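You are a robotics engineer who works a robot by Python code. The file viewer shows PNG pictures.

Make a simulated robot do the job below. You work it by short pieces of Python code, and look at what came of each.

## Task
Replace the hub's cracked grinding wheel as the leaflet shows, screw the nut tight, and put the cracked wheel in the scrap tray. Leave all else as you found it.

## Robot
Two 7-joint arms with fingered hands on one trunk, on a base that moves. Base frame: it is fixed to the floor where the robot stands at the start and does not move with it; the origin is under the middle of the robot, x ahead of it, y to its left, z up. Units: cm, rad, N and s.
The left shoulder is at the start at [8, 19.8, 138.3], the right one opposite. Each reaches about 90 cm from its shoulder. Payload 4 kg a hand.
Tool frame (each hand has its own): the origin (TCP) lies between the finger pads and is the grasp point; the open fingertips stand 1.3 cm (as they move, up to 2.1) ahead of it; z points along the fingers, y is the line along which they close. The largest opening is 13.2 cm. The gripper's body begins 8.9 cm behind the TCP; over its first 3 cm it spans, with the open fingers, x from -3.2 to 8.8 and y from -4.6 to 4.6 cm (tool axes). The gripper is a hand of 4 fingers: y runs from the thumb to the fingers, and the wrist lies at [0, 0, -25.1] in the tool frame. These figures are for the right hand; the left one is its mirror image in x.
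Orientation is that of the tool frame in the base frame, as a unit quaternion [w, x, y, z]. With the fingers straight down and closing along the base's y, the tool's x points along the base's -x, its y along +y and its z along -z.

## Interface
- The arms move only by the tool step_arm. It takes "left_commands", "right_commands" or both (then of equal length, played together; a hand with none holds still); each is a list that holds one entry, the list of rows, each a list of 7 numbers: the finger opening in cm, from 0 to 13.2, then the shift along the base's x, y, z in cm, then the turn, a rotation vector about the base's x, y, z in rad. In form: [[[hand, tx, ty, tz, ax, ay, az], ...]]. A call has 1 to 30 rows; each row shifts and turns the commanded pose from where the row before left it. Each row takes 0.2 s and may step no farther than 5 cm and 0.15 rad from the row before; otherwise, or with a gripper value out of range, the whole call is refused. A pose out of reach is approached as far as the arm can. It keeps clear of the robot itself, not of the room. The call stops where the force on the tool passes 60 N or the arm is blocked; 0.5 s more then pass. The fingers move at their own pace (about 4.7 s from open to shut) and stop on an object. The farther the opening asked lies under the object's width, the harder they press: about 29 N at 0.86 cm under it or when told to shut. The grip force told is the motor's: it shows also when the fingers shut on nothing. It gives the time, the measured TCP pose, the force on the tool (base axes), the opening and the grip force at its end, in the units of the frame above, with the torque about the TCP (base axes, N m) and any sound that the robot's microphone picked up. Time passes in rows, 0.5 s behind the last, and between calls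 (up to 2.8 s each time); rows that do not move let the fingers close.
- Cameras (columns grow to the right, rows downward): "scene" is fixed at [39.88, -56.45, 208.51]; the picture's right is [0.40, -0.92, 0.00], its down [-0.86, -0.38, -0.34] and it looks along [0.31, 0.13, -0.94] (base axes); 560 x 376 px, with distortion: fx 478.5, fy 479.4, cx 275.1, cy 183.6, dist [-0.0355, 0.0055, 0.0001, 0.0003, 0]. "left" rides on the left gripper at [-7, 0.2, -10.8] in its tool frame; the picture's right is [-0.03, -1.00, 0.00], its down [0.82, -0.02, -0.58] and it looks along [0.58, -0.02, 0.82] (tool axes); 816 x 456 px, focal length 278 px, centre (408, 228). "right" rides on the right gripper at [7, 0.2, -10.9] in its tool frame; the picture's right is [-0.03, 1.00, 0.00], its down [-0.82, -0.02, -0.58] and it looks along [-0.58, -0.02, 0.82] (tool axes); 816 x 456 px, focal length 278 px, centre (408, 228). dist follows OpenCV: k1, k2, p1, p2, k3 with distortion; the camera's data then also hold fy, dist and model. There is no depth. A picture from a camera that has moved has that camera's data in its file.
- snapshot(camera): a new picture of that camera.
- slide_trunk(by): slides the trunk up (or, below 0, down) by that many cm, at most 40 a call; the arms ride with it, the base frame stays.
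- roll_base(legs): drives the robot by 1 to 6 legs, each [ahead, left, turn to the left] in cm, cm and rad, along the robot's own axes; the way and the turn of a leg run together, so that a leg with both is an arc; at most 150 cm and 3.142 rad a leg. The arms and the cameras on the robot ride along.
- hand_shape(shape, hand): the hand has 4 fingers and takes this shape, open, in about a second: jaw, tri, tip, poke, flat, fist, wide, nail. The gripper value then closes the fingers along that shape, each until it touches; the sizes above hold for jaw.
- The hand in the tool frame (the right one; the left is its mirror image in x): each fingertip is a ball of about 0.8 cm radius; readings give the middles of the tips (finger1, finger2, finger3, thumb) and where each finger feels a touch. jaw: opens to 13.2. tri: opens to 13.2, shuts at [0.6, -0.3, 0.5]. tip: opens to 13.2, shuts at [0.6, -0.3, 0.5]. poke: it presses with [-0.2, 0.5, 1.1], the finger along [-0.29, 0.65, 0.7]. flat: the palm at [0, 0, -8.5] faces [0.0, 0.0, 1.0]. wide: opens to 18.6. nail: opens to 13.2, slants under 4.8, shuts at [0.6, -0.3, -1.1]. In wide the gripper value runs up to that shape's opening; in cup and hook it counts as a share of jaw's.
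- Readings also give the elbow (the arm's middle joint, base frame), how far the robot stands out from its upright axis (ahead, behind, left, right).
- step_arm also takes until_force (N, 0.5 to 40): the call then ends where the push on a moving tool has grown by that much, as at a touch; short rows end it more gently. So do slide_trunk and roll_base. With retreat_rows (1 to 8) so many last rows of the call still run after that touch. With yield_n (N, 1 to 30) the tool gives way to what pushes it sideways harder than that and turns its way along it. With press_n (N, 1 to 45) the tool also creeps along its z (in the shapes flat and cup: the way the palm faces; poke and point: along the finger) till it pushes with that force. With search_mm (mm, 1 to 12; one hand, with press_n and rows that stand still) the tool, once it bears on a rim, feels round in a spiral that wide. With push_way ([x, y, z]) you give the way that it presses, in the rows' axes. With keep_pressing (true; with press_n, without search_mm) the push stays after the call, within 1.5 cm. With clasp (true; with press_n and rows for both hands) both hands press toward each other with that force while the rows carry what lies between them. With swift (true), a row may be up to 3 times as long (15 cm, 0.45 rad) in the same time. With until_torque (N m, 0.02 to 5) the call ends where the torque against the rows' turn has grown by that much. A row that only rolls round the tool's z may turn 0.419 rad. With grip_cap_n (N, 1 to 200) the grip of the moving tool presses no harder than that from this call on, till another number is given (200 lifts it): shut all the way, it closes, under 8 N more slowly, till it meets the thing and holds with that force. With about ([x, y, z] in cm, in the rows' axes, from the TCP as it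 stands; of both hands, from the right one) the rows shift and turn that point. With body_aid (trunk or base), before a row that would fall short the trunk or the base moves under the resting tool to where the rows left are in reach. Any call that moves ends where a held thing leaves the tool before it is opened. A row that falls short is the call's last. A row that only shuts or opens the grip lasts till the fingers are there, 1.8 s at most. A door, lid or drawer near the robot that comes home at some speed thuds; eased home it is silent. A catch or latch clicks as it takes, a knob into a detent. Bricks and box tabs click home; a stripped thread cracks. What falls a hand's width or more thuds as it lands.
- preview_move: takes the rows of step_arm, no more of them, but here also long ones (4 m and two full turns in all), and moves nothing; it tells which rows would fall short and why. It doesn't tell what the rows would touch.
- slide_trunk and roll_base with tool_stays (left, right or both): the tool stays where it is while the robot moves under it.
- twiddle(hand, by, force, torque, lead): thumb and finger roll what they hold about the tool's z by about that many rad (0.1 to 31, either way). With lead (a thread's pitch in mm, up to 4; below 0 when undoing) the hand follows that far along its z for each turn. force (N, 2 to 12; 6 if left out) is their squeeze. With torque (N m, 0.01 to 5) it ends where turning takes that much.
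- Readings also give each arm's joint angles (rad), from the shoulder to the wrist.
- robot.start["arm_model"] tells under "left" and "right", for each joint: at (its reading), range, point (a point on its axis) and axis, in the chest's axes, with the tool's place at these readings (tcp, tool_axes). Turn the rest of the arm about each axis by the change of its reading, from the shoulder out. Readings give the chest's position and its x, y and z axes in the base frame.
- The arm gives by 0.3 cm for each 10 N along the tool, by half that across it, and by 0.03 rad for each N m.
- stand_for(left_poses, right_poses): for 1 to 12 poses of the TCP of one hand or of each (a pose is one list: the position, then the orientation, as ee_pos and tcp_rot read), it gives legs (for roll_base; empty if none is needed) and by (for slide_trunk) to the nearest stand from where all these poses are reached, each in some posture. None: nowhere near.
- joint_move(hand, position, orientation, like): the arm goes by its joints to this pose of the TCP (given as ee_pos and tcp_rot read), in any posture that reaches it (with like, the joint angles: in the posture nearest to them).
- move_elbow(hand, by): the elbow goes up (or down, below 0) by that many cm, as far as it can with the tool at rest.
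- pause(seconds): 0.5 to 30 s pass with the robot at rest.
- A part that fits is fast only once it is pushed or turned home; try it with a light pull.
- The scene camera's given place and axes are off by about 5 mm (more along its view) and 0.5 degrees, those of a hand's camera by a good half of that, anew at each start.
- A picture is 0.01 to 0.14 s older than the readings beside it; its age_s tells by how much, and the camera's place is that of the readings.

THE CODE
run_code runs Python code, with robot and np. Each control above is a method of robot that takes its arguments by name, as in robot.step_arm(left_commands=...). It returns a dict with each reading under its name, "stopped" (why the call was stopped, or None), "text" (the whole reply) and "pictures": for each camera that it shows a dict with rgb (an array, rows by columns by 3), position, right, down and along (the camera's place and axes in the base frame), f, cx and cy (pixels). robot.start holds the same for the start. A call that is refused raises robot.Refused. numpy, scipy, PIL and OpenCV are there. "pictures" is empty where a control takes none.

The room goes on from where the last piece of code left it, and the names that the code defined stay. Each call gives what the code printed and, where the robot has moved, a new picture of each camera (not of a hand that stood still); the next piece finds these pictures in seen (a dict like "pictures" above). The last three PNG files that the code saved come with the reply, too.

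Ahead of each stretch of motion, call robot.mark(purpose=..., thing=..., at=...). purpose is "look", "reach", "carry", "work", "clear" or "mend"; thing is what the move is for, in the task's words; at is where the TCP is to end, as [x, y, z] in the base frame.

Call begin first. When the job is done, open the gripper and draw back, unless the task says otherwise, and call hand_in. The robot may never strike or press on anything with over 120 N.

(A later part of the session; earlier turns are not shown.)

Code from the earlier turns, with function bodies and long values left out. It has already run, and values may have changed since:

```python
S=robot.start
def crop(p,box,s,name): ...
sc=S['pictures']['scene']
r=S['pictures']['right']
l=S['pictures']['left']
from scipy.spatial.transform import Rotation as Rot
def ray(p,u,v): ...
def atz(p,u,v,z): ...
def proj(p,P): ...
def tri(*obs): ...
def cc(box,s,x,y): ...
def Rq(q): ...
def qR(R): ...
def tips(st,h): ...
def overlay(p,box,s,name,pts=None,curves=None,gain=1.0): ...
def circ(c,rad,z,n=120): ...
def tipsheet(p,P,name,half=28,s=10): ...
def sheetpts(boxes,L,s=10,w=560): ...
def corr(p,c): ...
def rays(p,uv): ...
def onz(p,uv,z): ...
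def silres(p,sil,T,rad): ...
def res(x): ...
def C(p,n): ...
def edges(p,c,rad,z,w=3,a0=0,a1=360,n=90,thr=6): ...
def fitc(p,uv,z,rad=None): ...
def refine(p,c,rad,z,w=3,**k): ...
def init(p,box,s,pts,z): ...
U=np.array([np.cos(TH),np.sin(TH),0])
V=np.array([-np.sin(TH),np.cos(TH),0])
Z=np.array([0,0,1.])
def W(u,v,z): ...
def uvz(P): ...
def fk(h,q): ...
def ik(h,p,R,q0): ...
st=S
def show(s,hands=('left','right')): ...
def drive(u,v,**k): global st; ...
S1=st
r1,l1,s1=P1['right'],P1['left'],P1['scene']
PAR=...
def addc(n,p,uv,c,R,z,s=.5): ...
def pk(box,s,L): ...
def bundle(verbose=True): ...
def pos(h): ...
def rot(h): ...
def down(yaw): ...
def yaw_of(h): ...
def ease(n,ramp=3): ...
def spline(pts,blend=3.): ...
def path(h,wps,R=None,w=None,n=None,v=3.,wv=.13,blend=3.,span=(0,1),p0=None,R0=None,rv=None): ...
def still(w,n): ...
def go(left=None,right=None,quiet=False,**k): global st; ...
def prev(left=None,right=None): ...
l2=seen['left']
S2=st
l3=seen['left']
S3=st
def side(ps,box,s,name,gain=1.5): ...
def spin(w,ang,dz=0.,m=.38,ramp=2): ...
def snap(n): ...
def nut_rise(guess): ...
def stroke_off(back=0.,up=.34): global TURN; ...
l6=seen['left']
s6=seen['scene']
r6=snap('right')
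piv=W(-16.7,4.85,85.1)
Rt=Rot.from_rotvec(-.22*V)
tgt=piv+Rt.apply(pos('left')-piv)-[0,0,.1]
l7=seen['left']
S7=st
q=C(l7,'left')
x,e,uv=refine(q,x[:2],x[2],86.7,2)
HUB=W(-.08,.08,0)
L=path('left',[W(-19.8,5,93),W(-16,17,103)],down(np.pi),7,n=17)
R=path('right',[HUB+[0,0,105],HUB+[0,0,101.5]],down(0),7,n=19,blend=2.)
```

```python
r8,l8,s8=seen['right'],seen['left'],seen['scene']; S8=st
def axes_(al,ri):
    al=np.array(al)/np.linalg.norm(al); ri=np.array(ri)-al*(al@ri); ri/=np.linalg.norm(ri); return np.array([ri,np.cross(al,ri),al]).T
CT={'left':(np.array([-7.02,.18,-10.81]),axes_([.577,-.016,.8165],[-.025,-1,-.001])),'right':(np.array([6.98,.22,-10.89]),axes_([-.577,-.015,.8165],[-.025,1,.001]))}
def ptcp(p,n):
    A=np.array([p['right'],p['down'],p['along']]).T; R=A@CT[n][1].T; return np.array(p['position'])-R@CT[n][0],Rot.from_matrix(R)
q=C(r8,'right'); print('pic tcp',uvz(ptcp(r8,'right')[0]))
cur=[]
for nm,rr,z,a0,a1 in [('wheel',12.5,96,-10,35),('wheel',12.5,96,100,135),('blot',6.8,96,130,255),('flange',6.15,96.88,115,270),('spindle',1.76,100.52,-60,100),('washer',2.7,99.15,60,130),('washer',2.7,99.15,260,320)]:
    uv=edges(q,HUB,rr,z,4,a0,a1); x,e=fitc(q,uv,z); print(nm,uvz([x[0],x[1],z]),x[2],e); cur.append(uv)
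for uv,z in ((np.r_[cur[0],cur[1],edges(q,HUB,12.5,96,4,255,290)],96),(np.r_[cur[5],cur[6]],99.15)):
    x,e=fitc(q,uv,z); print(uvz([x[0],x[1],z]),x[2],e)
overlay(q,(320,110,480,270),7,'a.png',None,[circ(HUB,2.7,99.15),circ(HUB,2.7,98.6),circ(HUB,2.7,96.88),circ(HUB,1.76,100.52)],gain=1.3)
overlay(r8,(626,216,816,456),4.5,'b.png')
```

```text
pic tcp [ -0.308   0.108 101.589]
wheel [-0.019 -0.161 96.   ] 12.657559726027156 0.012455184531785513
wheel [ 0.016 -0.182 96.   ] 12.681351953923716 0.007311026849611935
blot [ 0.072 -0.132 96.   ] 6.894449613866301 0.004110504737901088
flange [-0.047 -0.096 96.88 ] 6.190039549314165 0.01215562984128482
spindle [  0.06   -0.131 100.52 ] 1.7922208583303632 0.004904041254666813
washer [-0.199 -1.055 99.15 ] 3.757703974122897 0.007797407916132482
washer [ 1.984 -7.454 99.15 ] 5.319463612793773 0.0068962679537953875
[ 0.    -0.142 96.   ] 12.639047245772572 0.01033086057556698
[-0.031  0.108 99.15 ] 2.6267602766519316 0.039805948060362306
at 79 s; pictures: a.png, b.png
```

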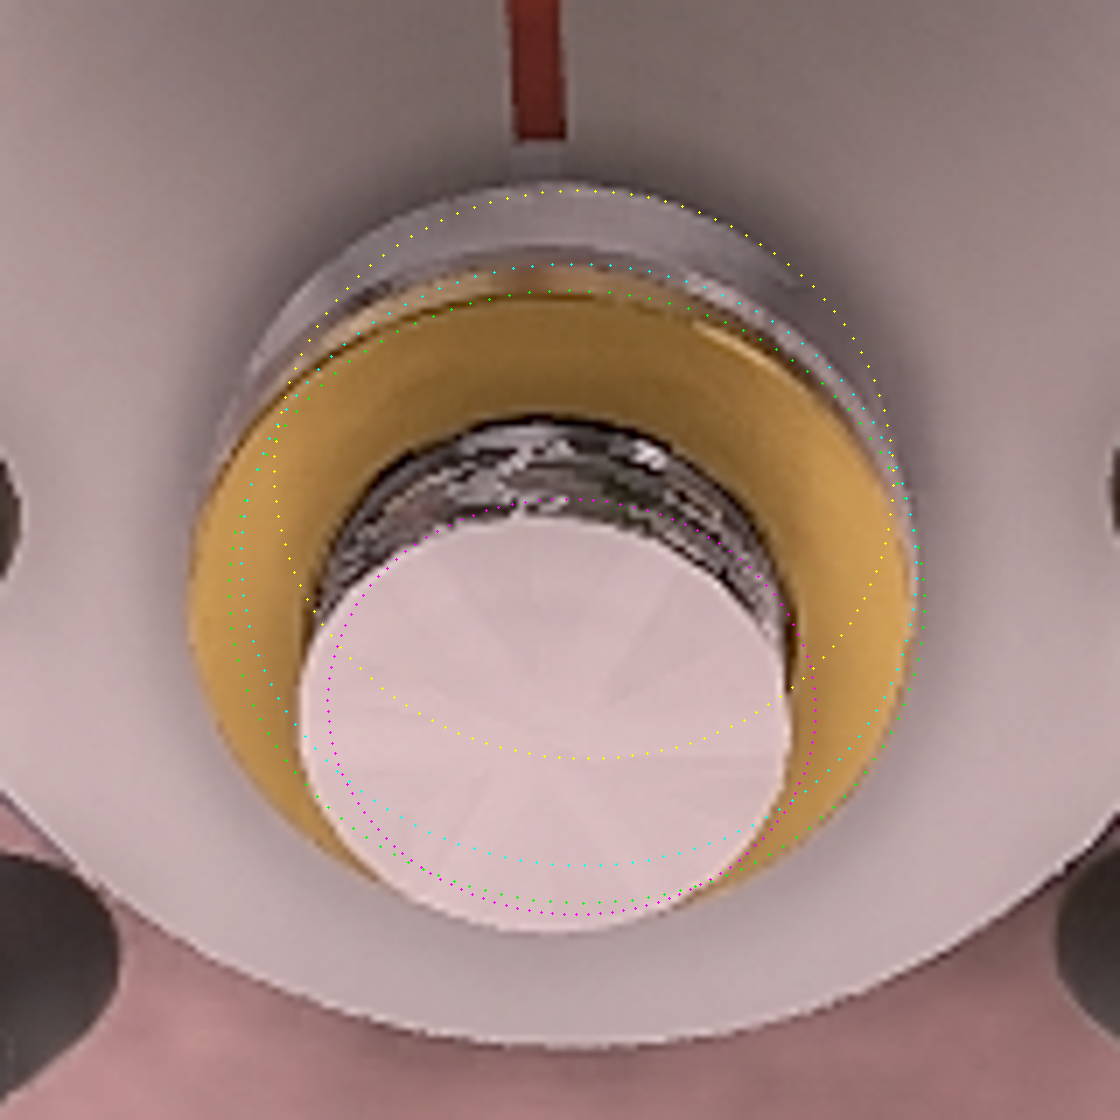

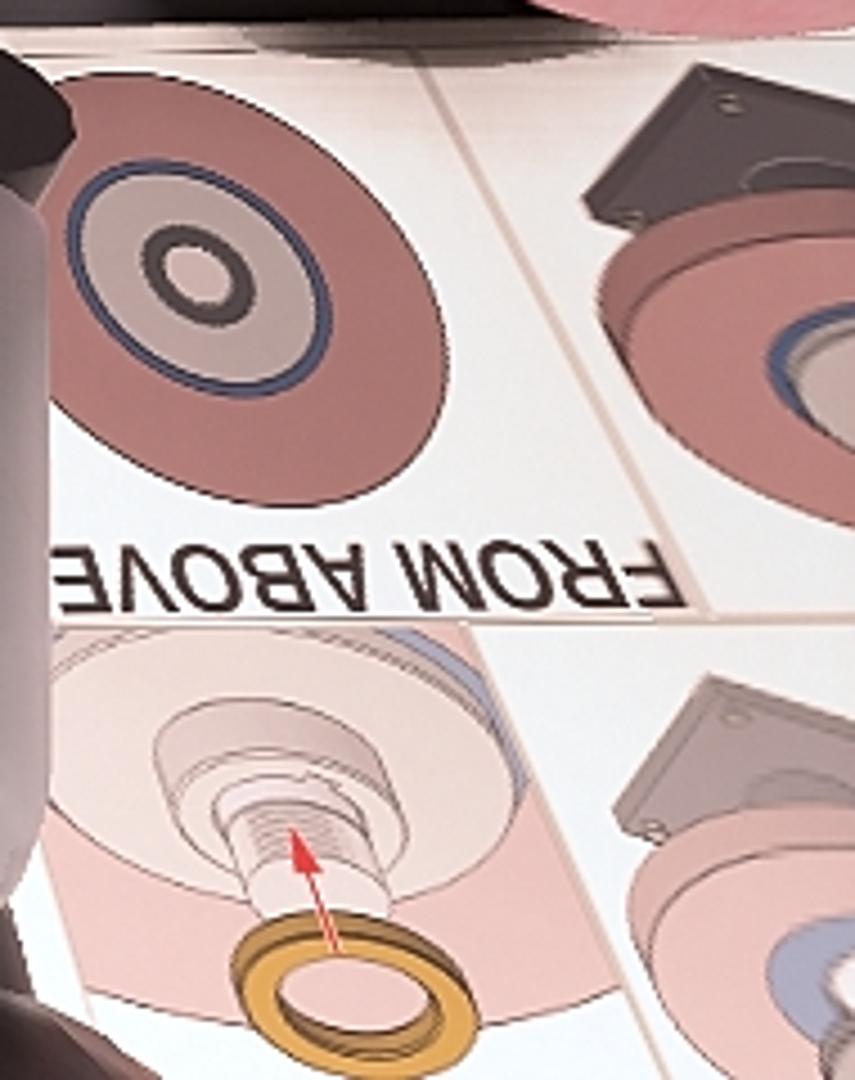

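```python
def D(u,v,z): return u*U+v*V+z*Z
t=pos('right')+D(.2,-.19,-1.95)
robot.mark(purpose='reach',thing='washer',at=t.tolist())
go(right=path('right',[t],None,[6.5,6.1,5.7,5.7,5.7],n=5)+still(3.8,2),grip_cap_n=8)
print(st['right_fingertips'])
r9=snap('right'); overlay(C(r9,'right'),(300,100,500,290),5.5,'a.png',tips(st,'right'),gain=1.4)
```

```text
t 81.3 stopped: None base [26.56, -51.03, 0.238] chest z 139.47
  right uvz [ 0.07 -0.08 99.55] F [-0.3, -0.4, 0.1] M [0.02, -0.02, -0.02] w 4.26 g 8.0 q [-0.394, 0.241, 0.693, 1.037, 2.079, 2.595, 0.913]
  * left_mean force : [0.14, 0.22, -0.17]
  * right_mean force : [-0.15, -0.76, -0.2]
  * right_touch : [[1.46, 2.31, 0.5], [-1.5, 2.39, 0.48], [-1.53, -2.37, 0.44], [1.53, -2.39, 0.53]]
  * right joints allow a turn about the tool's z of : [2.269, -4.189]
[[1.83, 2.82, 0.6], [-1.8, 2.75, 0.52], [-1.9, -2.84, 0.45], [1.87, -2.76, 0.5]]
at 81 s; pictures: scene, right, a.png
```

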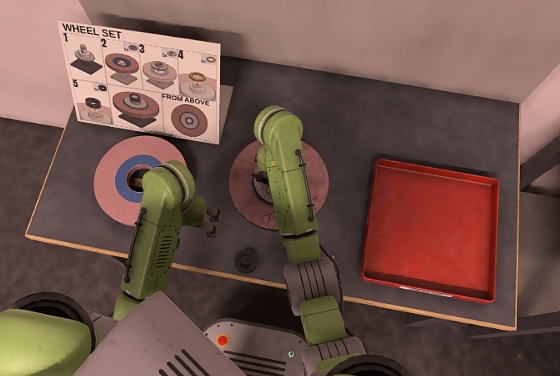

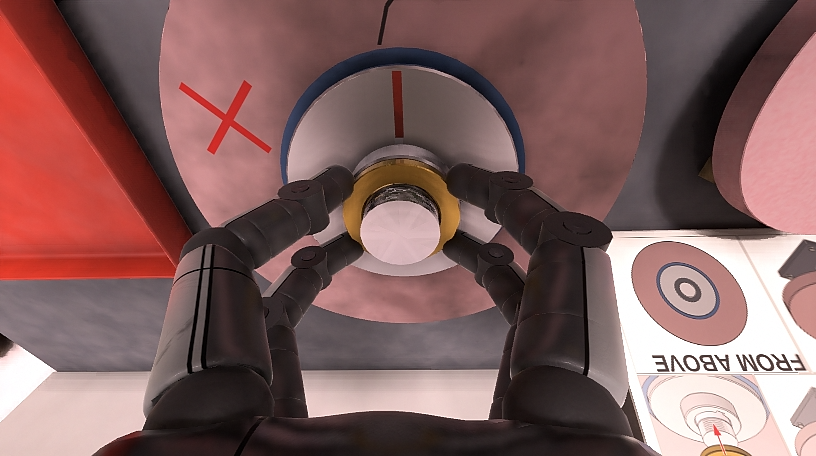

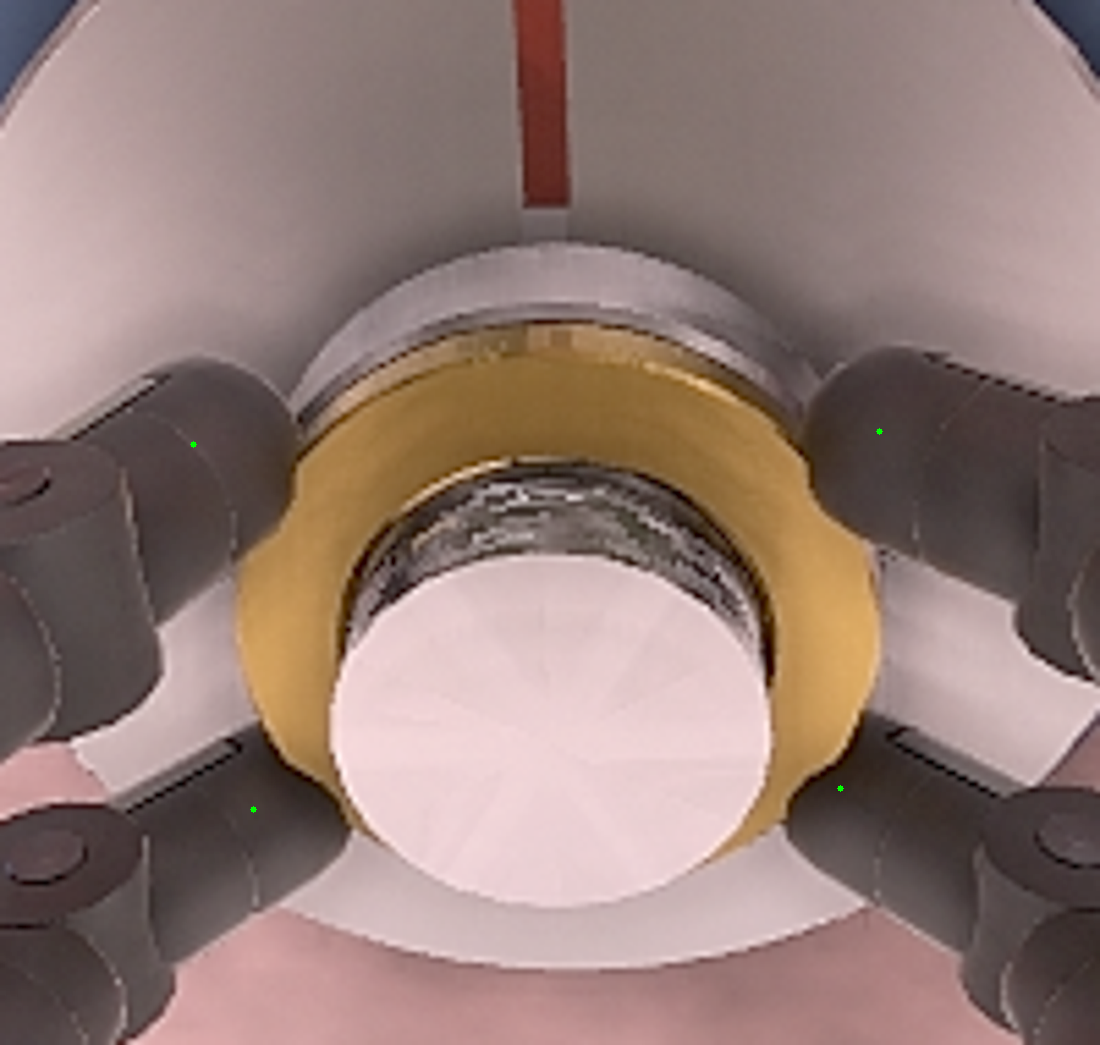

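```python
S9=st
robot.mark(purpose='carry',thing='washer',at=(pos('right')+[0,0,2.4]).tolist())
go(right=[[3.8,0,0,d,0,0,0] for d in (.1,.15,.2,.2,.2,.2,.25,.3,.4,.4)],until_force=6)
r10=snap('right'); overlay(C(r10,'right'),(300,100,500,290),5.5,'a.png',gain=1.4)
q=C(l8,'left'); print(uvz(onz(q,[(13,58),(57,128),(59,60),(99,129)],85.75)))
print([uvz([PAR[k+str(i)] for i in range(3)]) for k in ('b1n','b1f','b2n','b2f')])
```

```text
t 83.7 stopped: None base [26.56, -51.03, 0.238] chest z 139.47
  right uvz [  0.06  -0.05 101.95] F [0.3, 0.0, -1.0] M [-0.02, -0.02, 0.01] w 4.25 g 7.7 q [-0.394, 0.227, 0.794, 0.988, 2.0, 2.686, 0.834]
  * right_touch : [[1.55, 2.3, 0.53], [-1.53, 2.32, 0.54], [-1.52, -2.41, 0.58], [1.48, -2.43, 0.51]]
  * right joints allow a turn about the tool's z of : [2.269, -4.189]
[[-19.855 -16.662  85.75 ]
 [-14.011 -17.015  85.75 ]
 [-19.808 -12.87   85.75 ]
 [-14.015 -13.012  85.75 ]]
[array([-19.984, -13.07 ,  85.754]), array([-14.032, -13.101,  85.785]), array([-19.959, -17.056,  85.722]), array([-13.984, -17.028,  85.709])]
at 84 s; pictures: scene, right, a.png
```

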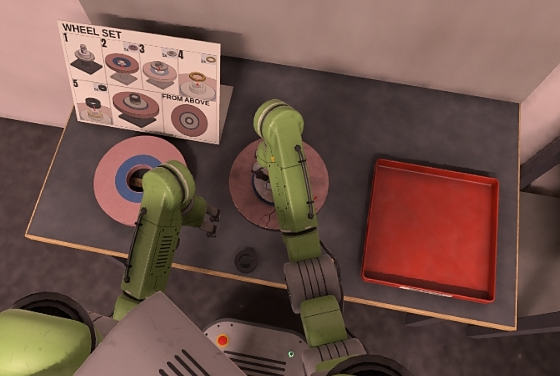

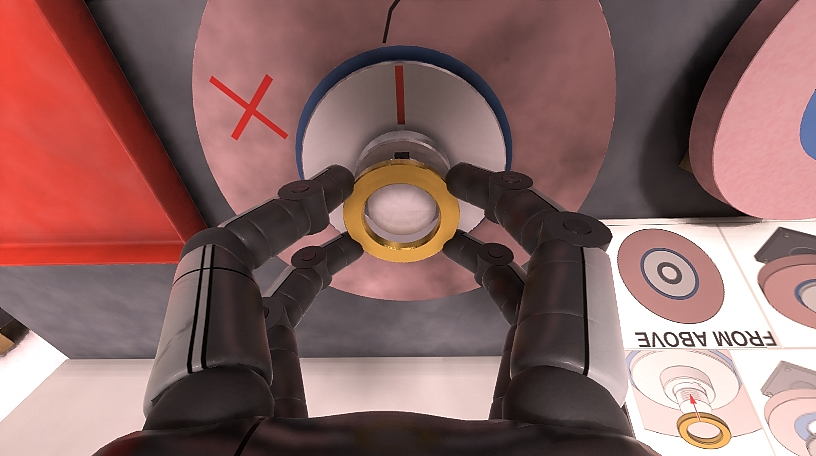

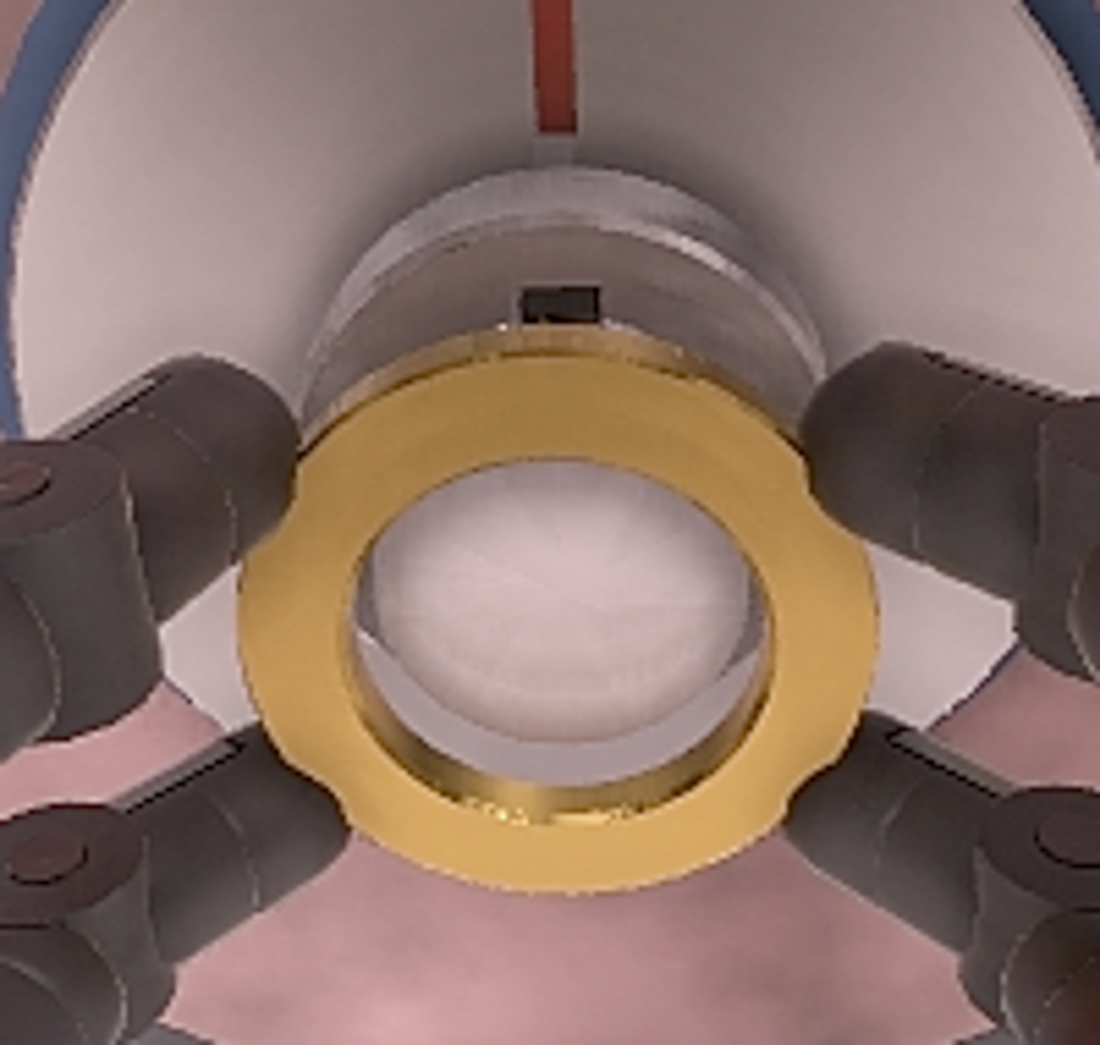

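```python
S10=st
WA=(-17,-15.05)
R=path('right',[W(0,0,103),W(*WA,102.5),W(*WA,88)],down(0),3.8,n=20,blend=4)
L=still(7,7)+path('left',[HUB+[0,0,103.6],HUB+[0,0,101.5]],down(np.pi),7,n=13,blend=1.5)
prev(L,R)
robot.mark(purpose='carry',thing='washer',at=W(*WA,86.55).tolist())
go(L,R)
```

```text
every row is in reach
left fingertips at the last pose, as now bent (base frame): [[77.7, -43.9, 101.0], [81.2, -43.1, 101.0], [79.3, -34.7, 101.0], [75.7, -35.6, 101.0]]
right fingertips at the last pose, as now bent (base frame): [[62.9, -55.6, 87.5], [66.4, -54.8, 87.5], [67.7, -60.2, 87.5], [64.1, -61.1, 87.4]]
t 88.9 stopped: None base [26.56, -51.03, 0.238] chest z 138.63
  left uvz [ -0.08  -0.02 101.51] F [-0.2, -0.2, -0.5] M [0.01, -0.02, 0.0] w 7.09 g 0.0 q [-0.424, 0.169, 1.066, 0.674, 2.183, 2.463, 1.031]
  right uvz [-17.13 -15.01  87.98] F [1.1, 0.1, -1.2] M [0.01, 0.01, 0.02] w 4.25 g 8.4 q [-0.14, -0.607, 0.852, 1.566, 2.313, 2.278, 0.892]
  * right_touch : [[1.5, 2.32, 0.51], [-1.47, 2.26, 0.52], [-1.5, -2.43, 0.47], [1.53, -2.43, 0.46]]
  * left joints allow a turn about the tool's z of : [4.189, -2.269]
  * right joints allow a turn about the tool's z of : [2.269, -4.014]
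at 89 s; pictures: scene, right, left
```

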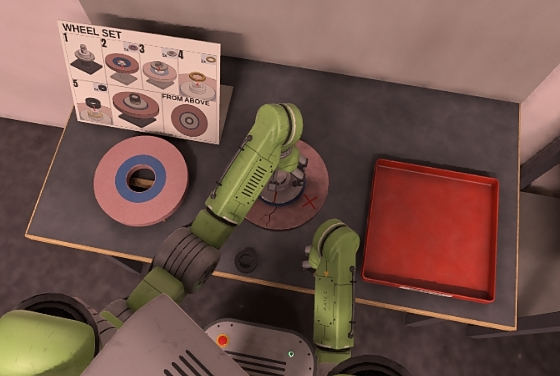

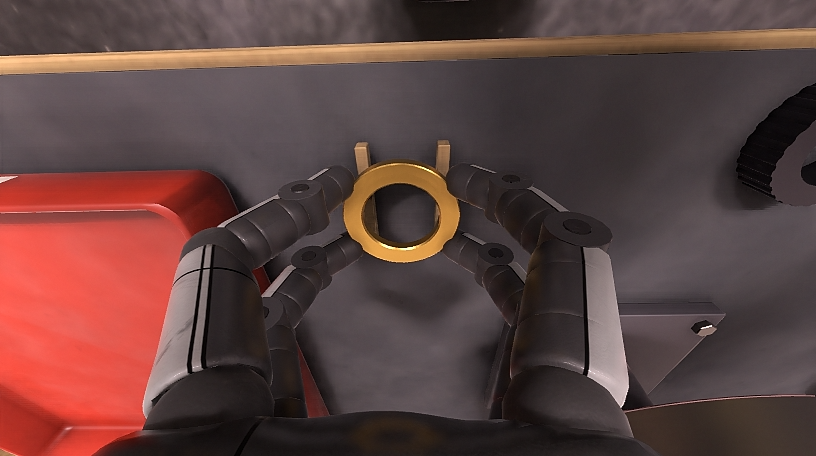

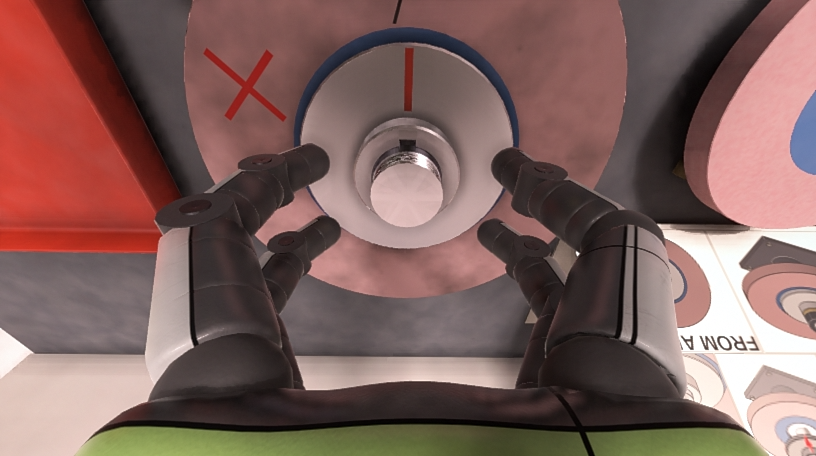

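```python
l11,r11=seen['left'],seen['right']; S11=st
q=C(l11,'left'); print('pic tcp',uvz(ptcp(l11,'left')[0]))
for nm,rr,z,a0,a1 in [('wheel',12.5,96,-120,120),('blot',6.8,96,120,240),('flange',6.15,96.88,115,245),('spindle',1.76,100.52,-100,100)]:
    x,e,uv=refine(q,HUB,rr,z,4,a0=a0,a1=a1); print(nm,uvz([x[0],x[1],z]),x[2],e)
overlay(q,(330,90,490,250),6,'a.png',gain=1.3)
go(right=[[3.8,0,0,-d,0,0,0] for d in (.3,.35,.3,.2,.15,.1,.1,.1,.1,.1)],until_force=3)
```

```text
pic tcp [ -0.009   0.193 101.602]
wheel [ 0.09   0.054 96.   ] 12.620360227489671 0.009
blot [ 0.127  0.022 96.   ] 6.885702788481455 0.004
flange [ 0.067  0.024 96.88 ] 6.237373362615188 0.004
spindle [  0.114   0.002 100.52 ] 1.7854281364691444 0.005
t 91.0 stopped: stopped in row 8 (right hand): the force on the tool changed by as much as was asked; the commanded pose now lies on the row's line, as far along as the tool got base [26.56, -51.03, 0.238] chest z 138.63
  right uvz [-17.14 -14.96  86.61] F [-0.4, -1.3, 0.8] M [-0.01, -0.01, -0.02] w 4.26 g 7.7 q [-0.143, -0.59, 0.808, 1.562, 2.349, 2.224, 0.927]
  * right_touch : [[1.51, 2.28, 0.5], [-1.49, 2.26, 0.6], [-1.48, -2.39, 0.49], [1.46, -2.31, 0.42]]
  * right joints allow a turn about the tool's z of : [2.094, -4.189]
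  * stopped in row 8 (right hand) : the force on the tool changed by as much as was asked; the commanded pose now lies on the row's line, as far along as the tool got
at 91 s; pictures: scene, right, a.png
```

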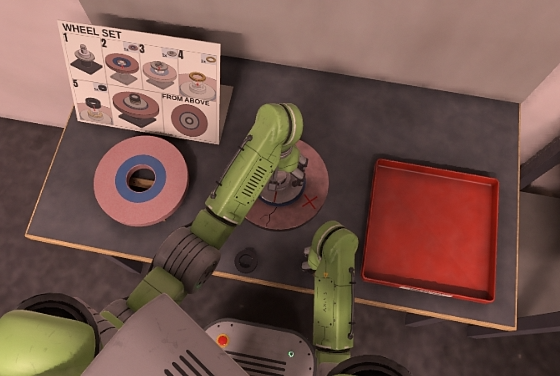

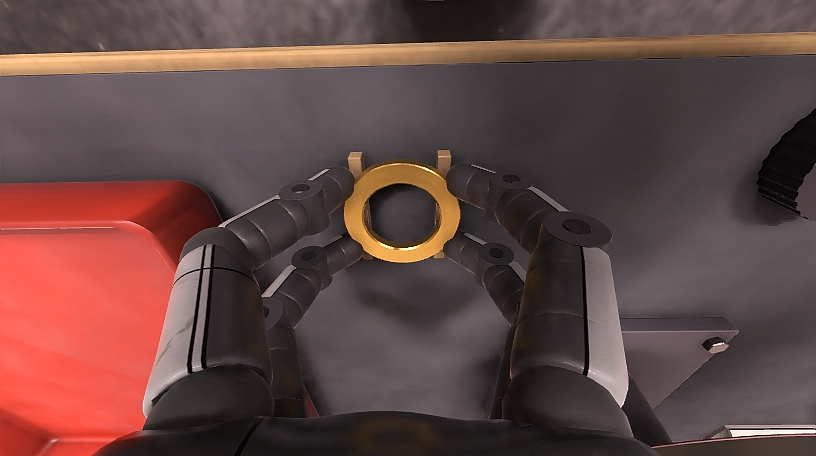

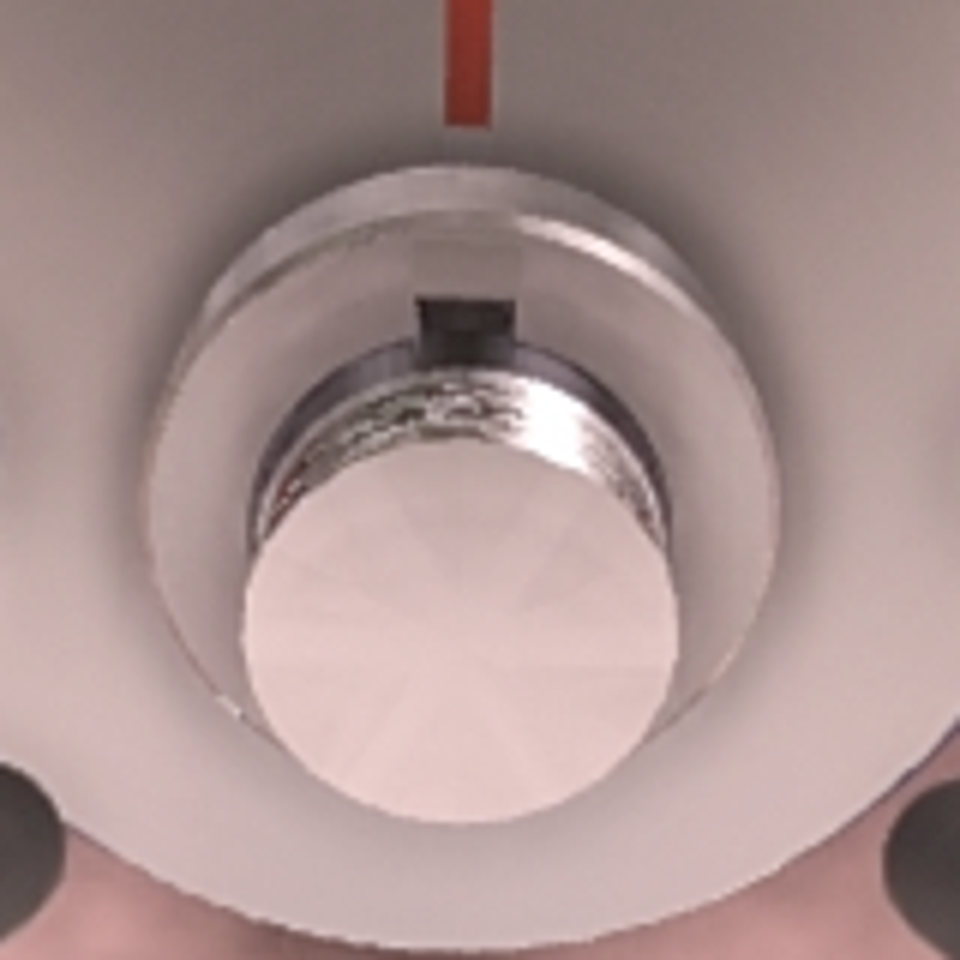

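```python
S12=st; r12=seen['right']
robot.mark(purpose='clear',thing='washer',at=pos('right').tolist())
go(right=still(6,1))
t=pos('left')+D(.04,-.1,-3.22)
robot.mark(purpose='reach',thing='flange',at=t.tolist())
go(left=path('left',[t],None,[6.6,6.2,5.8,5.8,5.8,5.8],n=6)+still(3.0,2),grip_cap_n=200)
print(st['left_fingertips'],yaw_of('left'))
```

```text
t 92.3 stopped: None base [26.56, -51.03, 0.238] chest z 138.63
  right uvz [-17.28 -15.03  86.68] F [-0.4, 0.1, 0.1] M [-0.03, -0.02, 0.02] w 6.01 g 0.0 q [-0.141, -0.59, 0.806, 1.562, 2.351, 2.22, 0.925]
  * left_mean force : [-0.01, -0.04, 0.19]
  * right_mean force : [-0.03, -0.01, 0.56]
  * right joints allow a turn about the tool's z of : [2.094, -4.189]
t 95.0 stopped: None base [26.56, -51.03, 0.238] chest z 138.63
  left uvz [-0.02  0.   98.38] F [0.0, 0.2, 1.1] M [-0.11, -0.04, -0.06] w 4.03 g 28.5 q [-0.424, 0.171, 0.965, 0.726, 2.253, 2.37, 1.098]
  * left_mean force : [0.06, 0.26, 2.41]
  * left_touch : [[-1.6, 2.47, 0.68], [1.53, 2.52, 0.5], [1.62, -2.28, 0.49], [-1.68, -2.19, 0.52]]
  * right_mean force : [0.37, -0.21, 0.57]
  * left joints allow a turn about the tool's z of : [4.363, -2.094]
[[-1.86, 2.92, 0.54], [1.78, 2.88, 0.49], [1.8, -2.69, 0.48], [-1.99, -2.59, 0.54]] 3.1379851324692223
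at 95 s; pictures: scene, right, left
```

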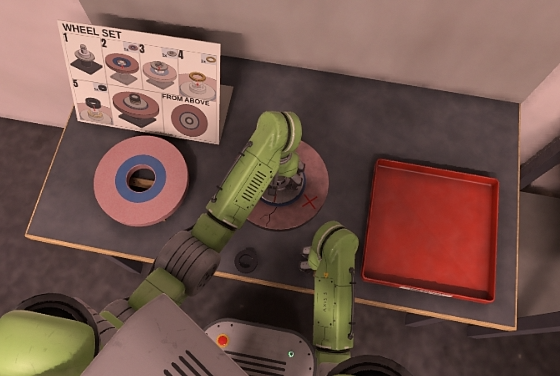

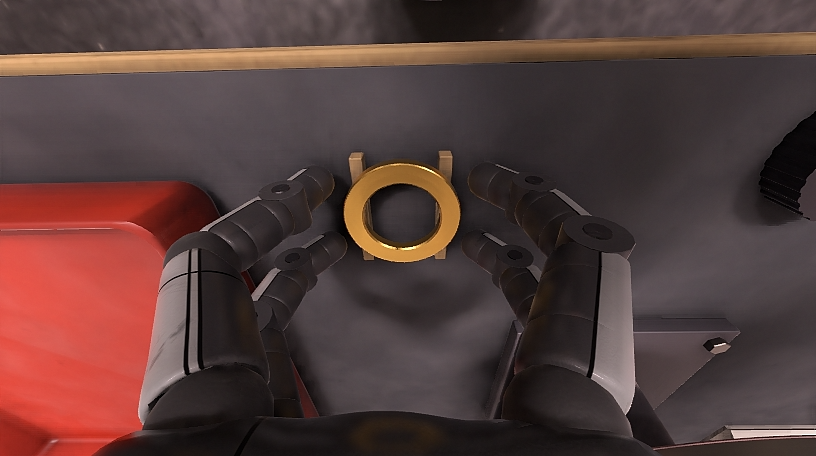

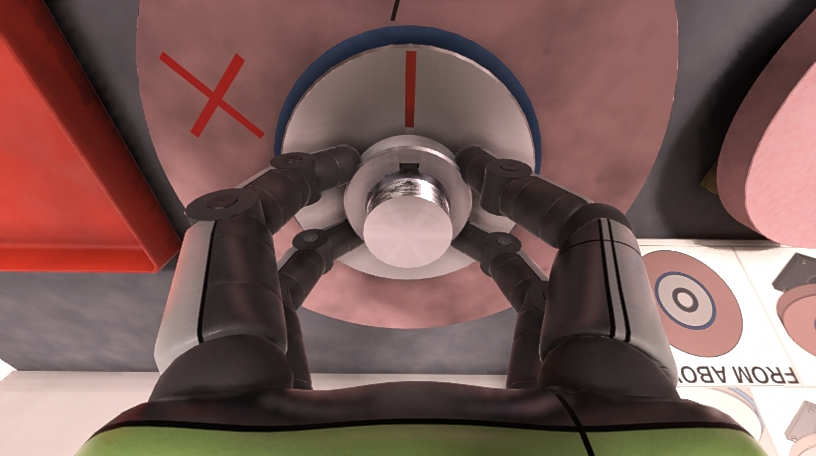

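```python
S13=st; l13=seen['left']; r13=seen['right']
robot.mark(purpose='carry',thing='flange',at=(pos('left')+[0,0,5.6]).tolist())
go(left=[[3.0,0,0,d,0,0,0] for d in [.15,.25,.3,.35,.35]+[.4]*8+[.5,.5]],until_force=20)
print(st['left_fingertips'])
l14=snap('left'); side([l13,l14],(260,20,560,300),2.5,'a.png')
```

```text
t 98.5 stopped: None base [26.56, -51.03, 0.238] chest z 138.65
  left uvz [  0.11   0.12 103.93] F [0.0, 0.4, -9.5] M [0.02, 0.01, 0.0] w 4.03 g 28.9 q [-0.426, 0.18, 1.129, 0.639, 2.121, 2.545, 0.97]
  * left_touch : [[-1.61, 2.49, 0.49], [1.63, 2.5, 0.45], [1.55, -2.43, 0.52], [-1.69, -2.32, 0.32]]
  * left joints allow a turn about the tool's z of : [4.189, -2.269]
[[-1.86, 2.92, 0.54], [1.78, 2.88, 0.49], [1.8, -2.69, 0.48], [-2.01, -2.61, 0.43]]
at 99 s; pictures: scene, left, a.png
```

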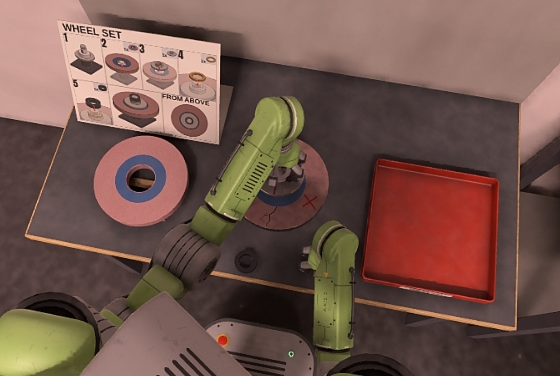

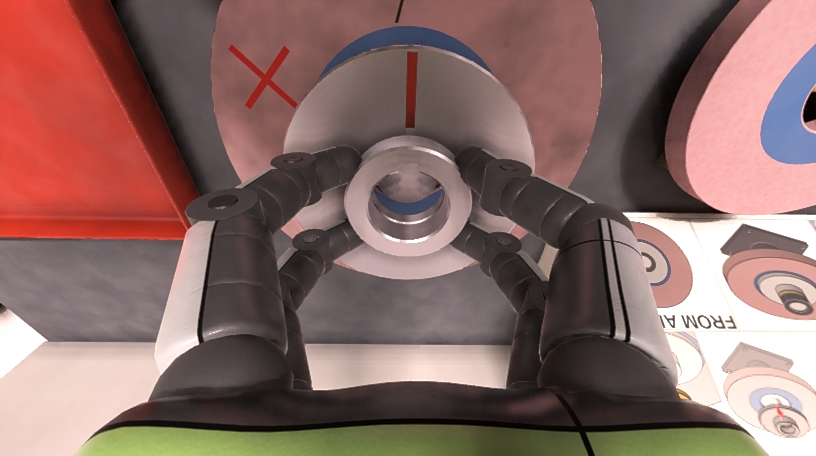

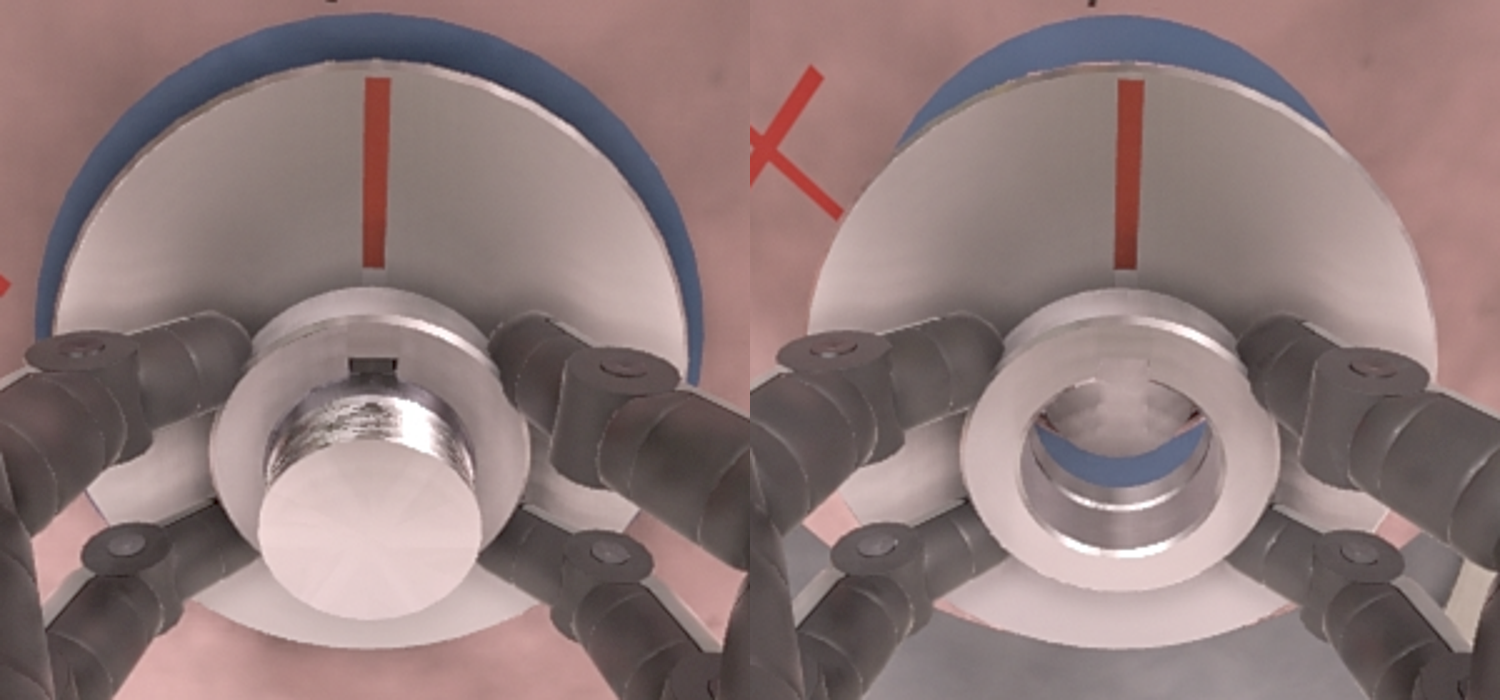

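```python
S14=st
def toolcam(n):
    p=dict(f=278.1,cx=408.,cy=228.,position=CT[n][0],right=CT[n][1][:,0],down=CT[n][1][:,1],along=CT[n][1][:,2]); return C(p,n)
tc=toolcam('right')
for w,pts in ((13.2,[(590,183),(611,234)]),(7,[(546,181),(612,234)]),(6,[(534,180),(603,231)]),(4.26,[(511,179),(576,224)])):
    o,d=rays(tc,pts); print(w,[ (o+d[i]*(xx-o[0])/d[i,0]).round(2) for i,xx in ((0,2.7),(0,2.9),(1,2.9),(1,3.1))])
scc=C(sc,'scene'); q1=C(r1,'right')
for a,b in (((105,695),(551,122)),((773,812),(200,124)),((185,93),(499,334)),((800,197),(289,334))):
    X,e=tri((scc,*cc((340,140),5,*a)),(q1,*b)); print('rim',uvz(X),e)
print('floor far corners',uvz(onz(q1,[(299,314),(490,314)],85.3)))
print('batten',uvz(onz(C(l8,'left'),[(524,148)],87.7)),uvz(onz(C(l7,'left'),[(742,259),(776,259)],85)))
overlay(q1,(180,90,580,350),3,'a.png')
overlay(C(r13,'right'),(0,150,300,456),3.5,'b.png')
```

```text
13.2 [array([ 2.7 ,  6.88, -1.85]), array([ 2.9 ,  6.6 , -2.24]), array([ 2.9 ,  5.62, -5.13]), array([ 3.1 ,  5.39, -5.4 ])]
7 [array([ 2.7 ,  5.42, -1.62]), array([ 2.9 ,  5.2 , -2.03]), array([ 2.9 ,  5.65, -5.13]), array([ 3.1 ,  5.41, -5.4 ])]
6 [array([ 2.7 ,  5.02, -1.52]), array([ 2.9 ,  4.82, -1.93]), array([ 2.9,  5.5, -5. ]), array([ 3.1 ,  5.27, -5.27])]
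4.26 [array([ 2.7 ,  4.22, -1.4 ]), array([ 2.9 ,  4.06, -1.82]), array([ 2.9 ,  4.96, -4.66]), array([ 3.1 ,  4.76, -4.95])]
rim [-18.684 -24.518  88.642] [0.45, 0.45]
rim [-18.55  -57.866  88.028] [0.16, 0.16]
rim [ 13.3   -24.328  89.756] [0.12, 0.12]
rim [ 13.835 -57.54   89.17 ] [0.14, 0.14]
floor far corners [[ 13.855 -57.053  85.3  ]
 [ 14.12  -24.46   85.3  ]]
batten [[-13.812  28.268  87.7  ]] [[-12.799  28.632  85.   ]
 [-12.856  31.037  85.   ]]
at 99 s; pictures: a.png, b.png
```

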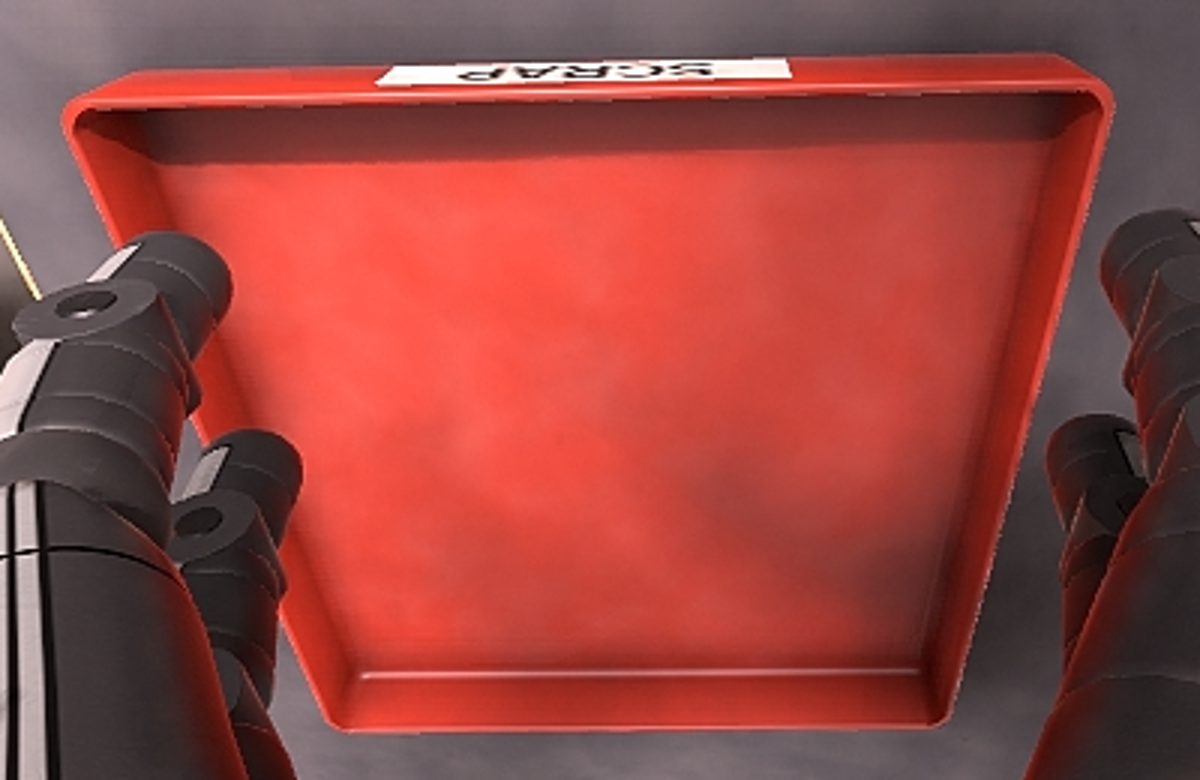

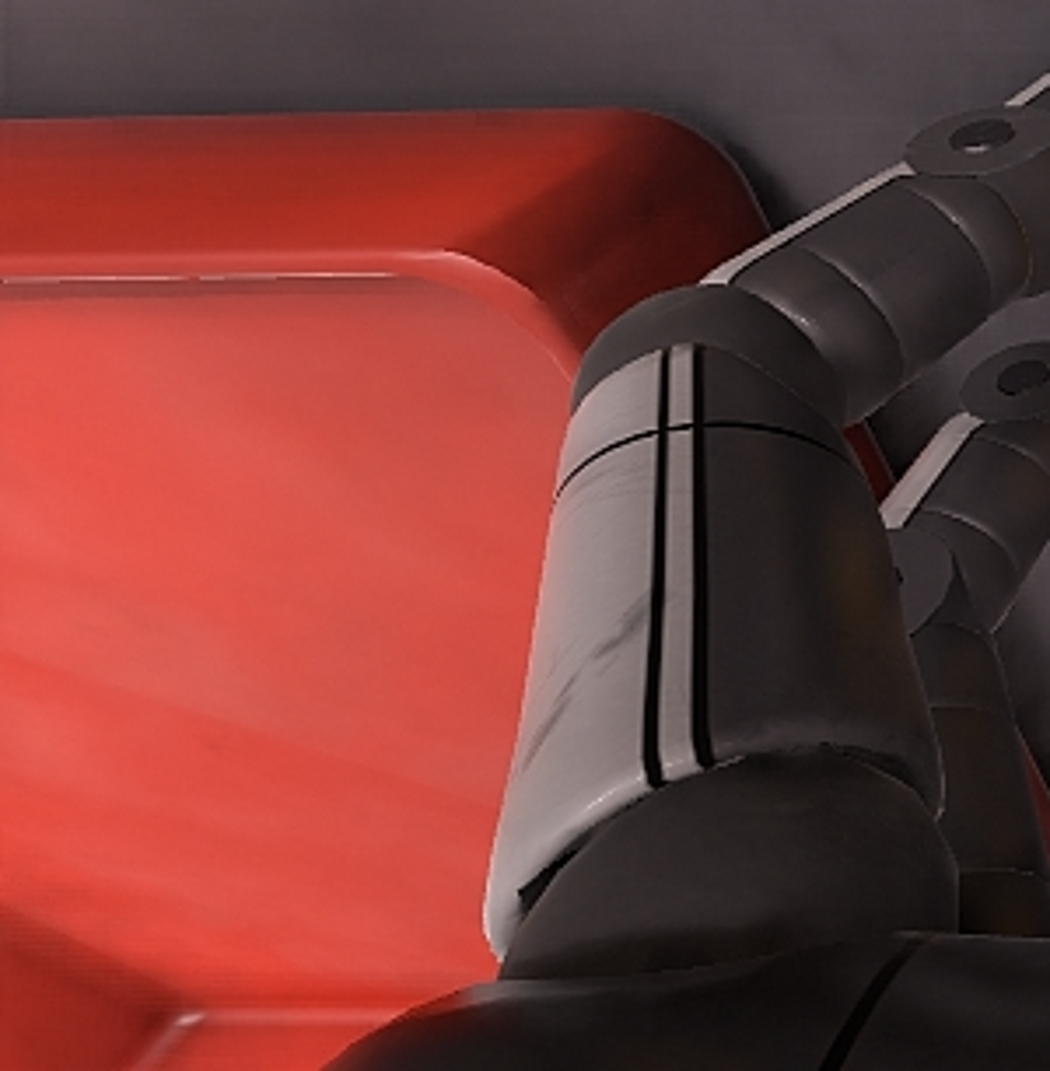

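```python
FL=(-15.2,17); TILT=.27
RCL={'right':Rot.from_rotvec(TILT*U)*down(0),'left':Rot.from_rotvec(-TILT*U)*down(np.pi)}
L=path('left',[W(*FL,104.2),W(*FL,88.6)],down(np.pi),3.0,n=24,blend=4)
R=path('right',[W(-17.2,-15,100.5),W(0,-9.8,100.5)],RCL['right'],[6]*6+[8]*18,n=24,blend=4,span=(.3,1))
prev(L,R)
robot.mark(purpose='carry',thing='flange',at=W(*FL,87.3).tolist())
go(L,R)
if not st['stopped']:
    go(left=[[3.0,0,0,-d,0,0,0] for d in (.35,.35,.25,.2,.15,.15,.15,.15,.1,.1,.1,.1)],until_force=10)
```

```text
every row is in reach
left fingertips at the last pose, as now bent (base frame): [[58.7, -29.7, 88.0], [62.3, -28.9, 88.0], [61.0, -23.4, 88.0], [57.3, -24.4, 88.1]]
right fingertips at the last pose, as now bent (base frame): [[78.3, -45.6, 101.0], [81.8, -44.8, 101.0], [83.4, -51.9, 98.9], [79.8, -52.8, 99.0]]
t 104.6 stopped: None base [26.56, -51.03, 0.238] chest z 138.38
  left uvz [-15.24  16.89  88.58] F [0.2, 0.1, -9.6] M [-0.02, 0.03, -0.02] w 4.06 g 28.7 q [-0.122, -0.632, 1.026, 1.393, 2.337, 2.241, 0.885]
  right uvz [  0.12  -9.73 100.41] F [0.5, 0.4, 0.2] M [0.02, 0.0, -0.02] w 7.94 g 0.1 q [-0.052, -0.037, 1.11, 0.878, 2.449, 2.494, 0.752]
  * left_touch : [[-1.58, 2.53, 0.52], [1.58, 2.51, 0.56], [1.6, -2.3, 0.5], [-1.7, -2.31, 0.54]]
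  * left joints allow a turn about the tool's z of : [4.014, -2.269]
  * right joints allow a turn about the tool's z of : [2.443, -3.84]
t 106.9 stopped: stopped in row 9 (left hand): the force on the tool changed by as much as was asked; the commanded pose now lies on the row's line, as far along as the tool got base [26.55, -51.03, 0.238] chest z 138.37
  left uvz [-15.42  16.89  87.21] F [0.6, -0.7, -7.1] M [0.02, 0.05, -0.01] w 4.06 g 28.8 q [-0.126, -0.611, 0.984, 1.386, 2.361, 2.199, 0.913]
  * left_touch : [[-1.62, 2.46, 0.47], [1.57, 2.47, 0.53], [1.62, -2.33, 0.56], [-1.75, -2.32, 0.54]]
  * left joints allow a turn about the tool's z of : [4.014, -2.269]
  * stopped in row 9 (left hand) : the force on the tool changed by as much as was asked; the commanded pose now lies on the row's line, as far along as the tool got
at 107 s; pictures: scene, right, left
```

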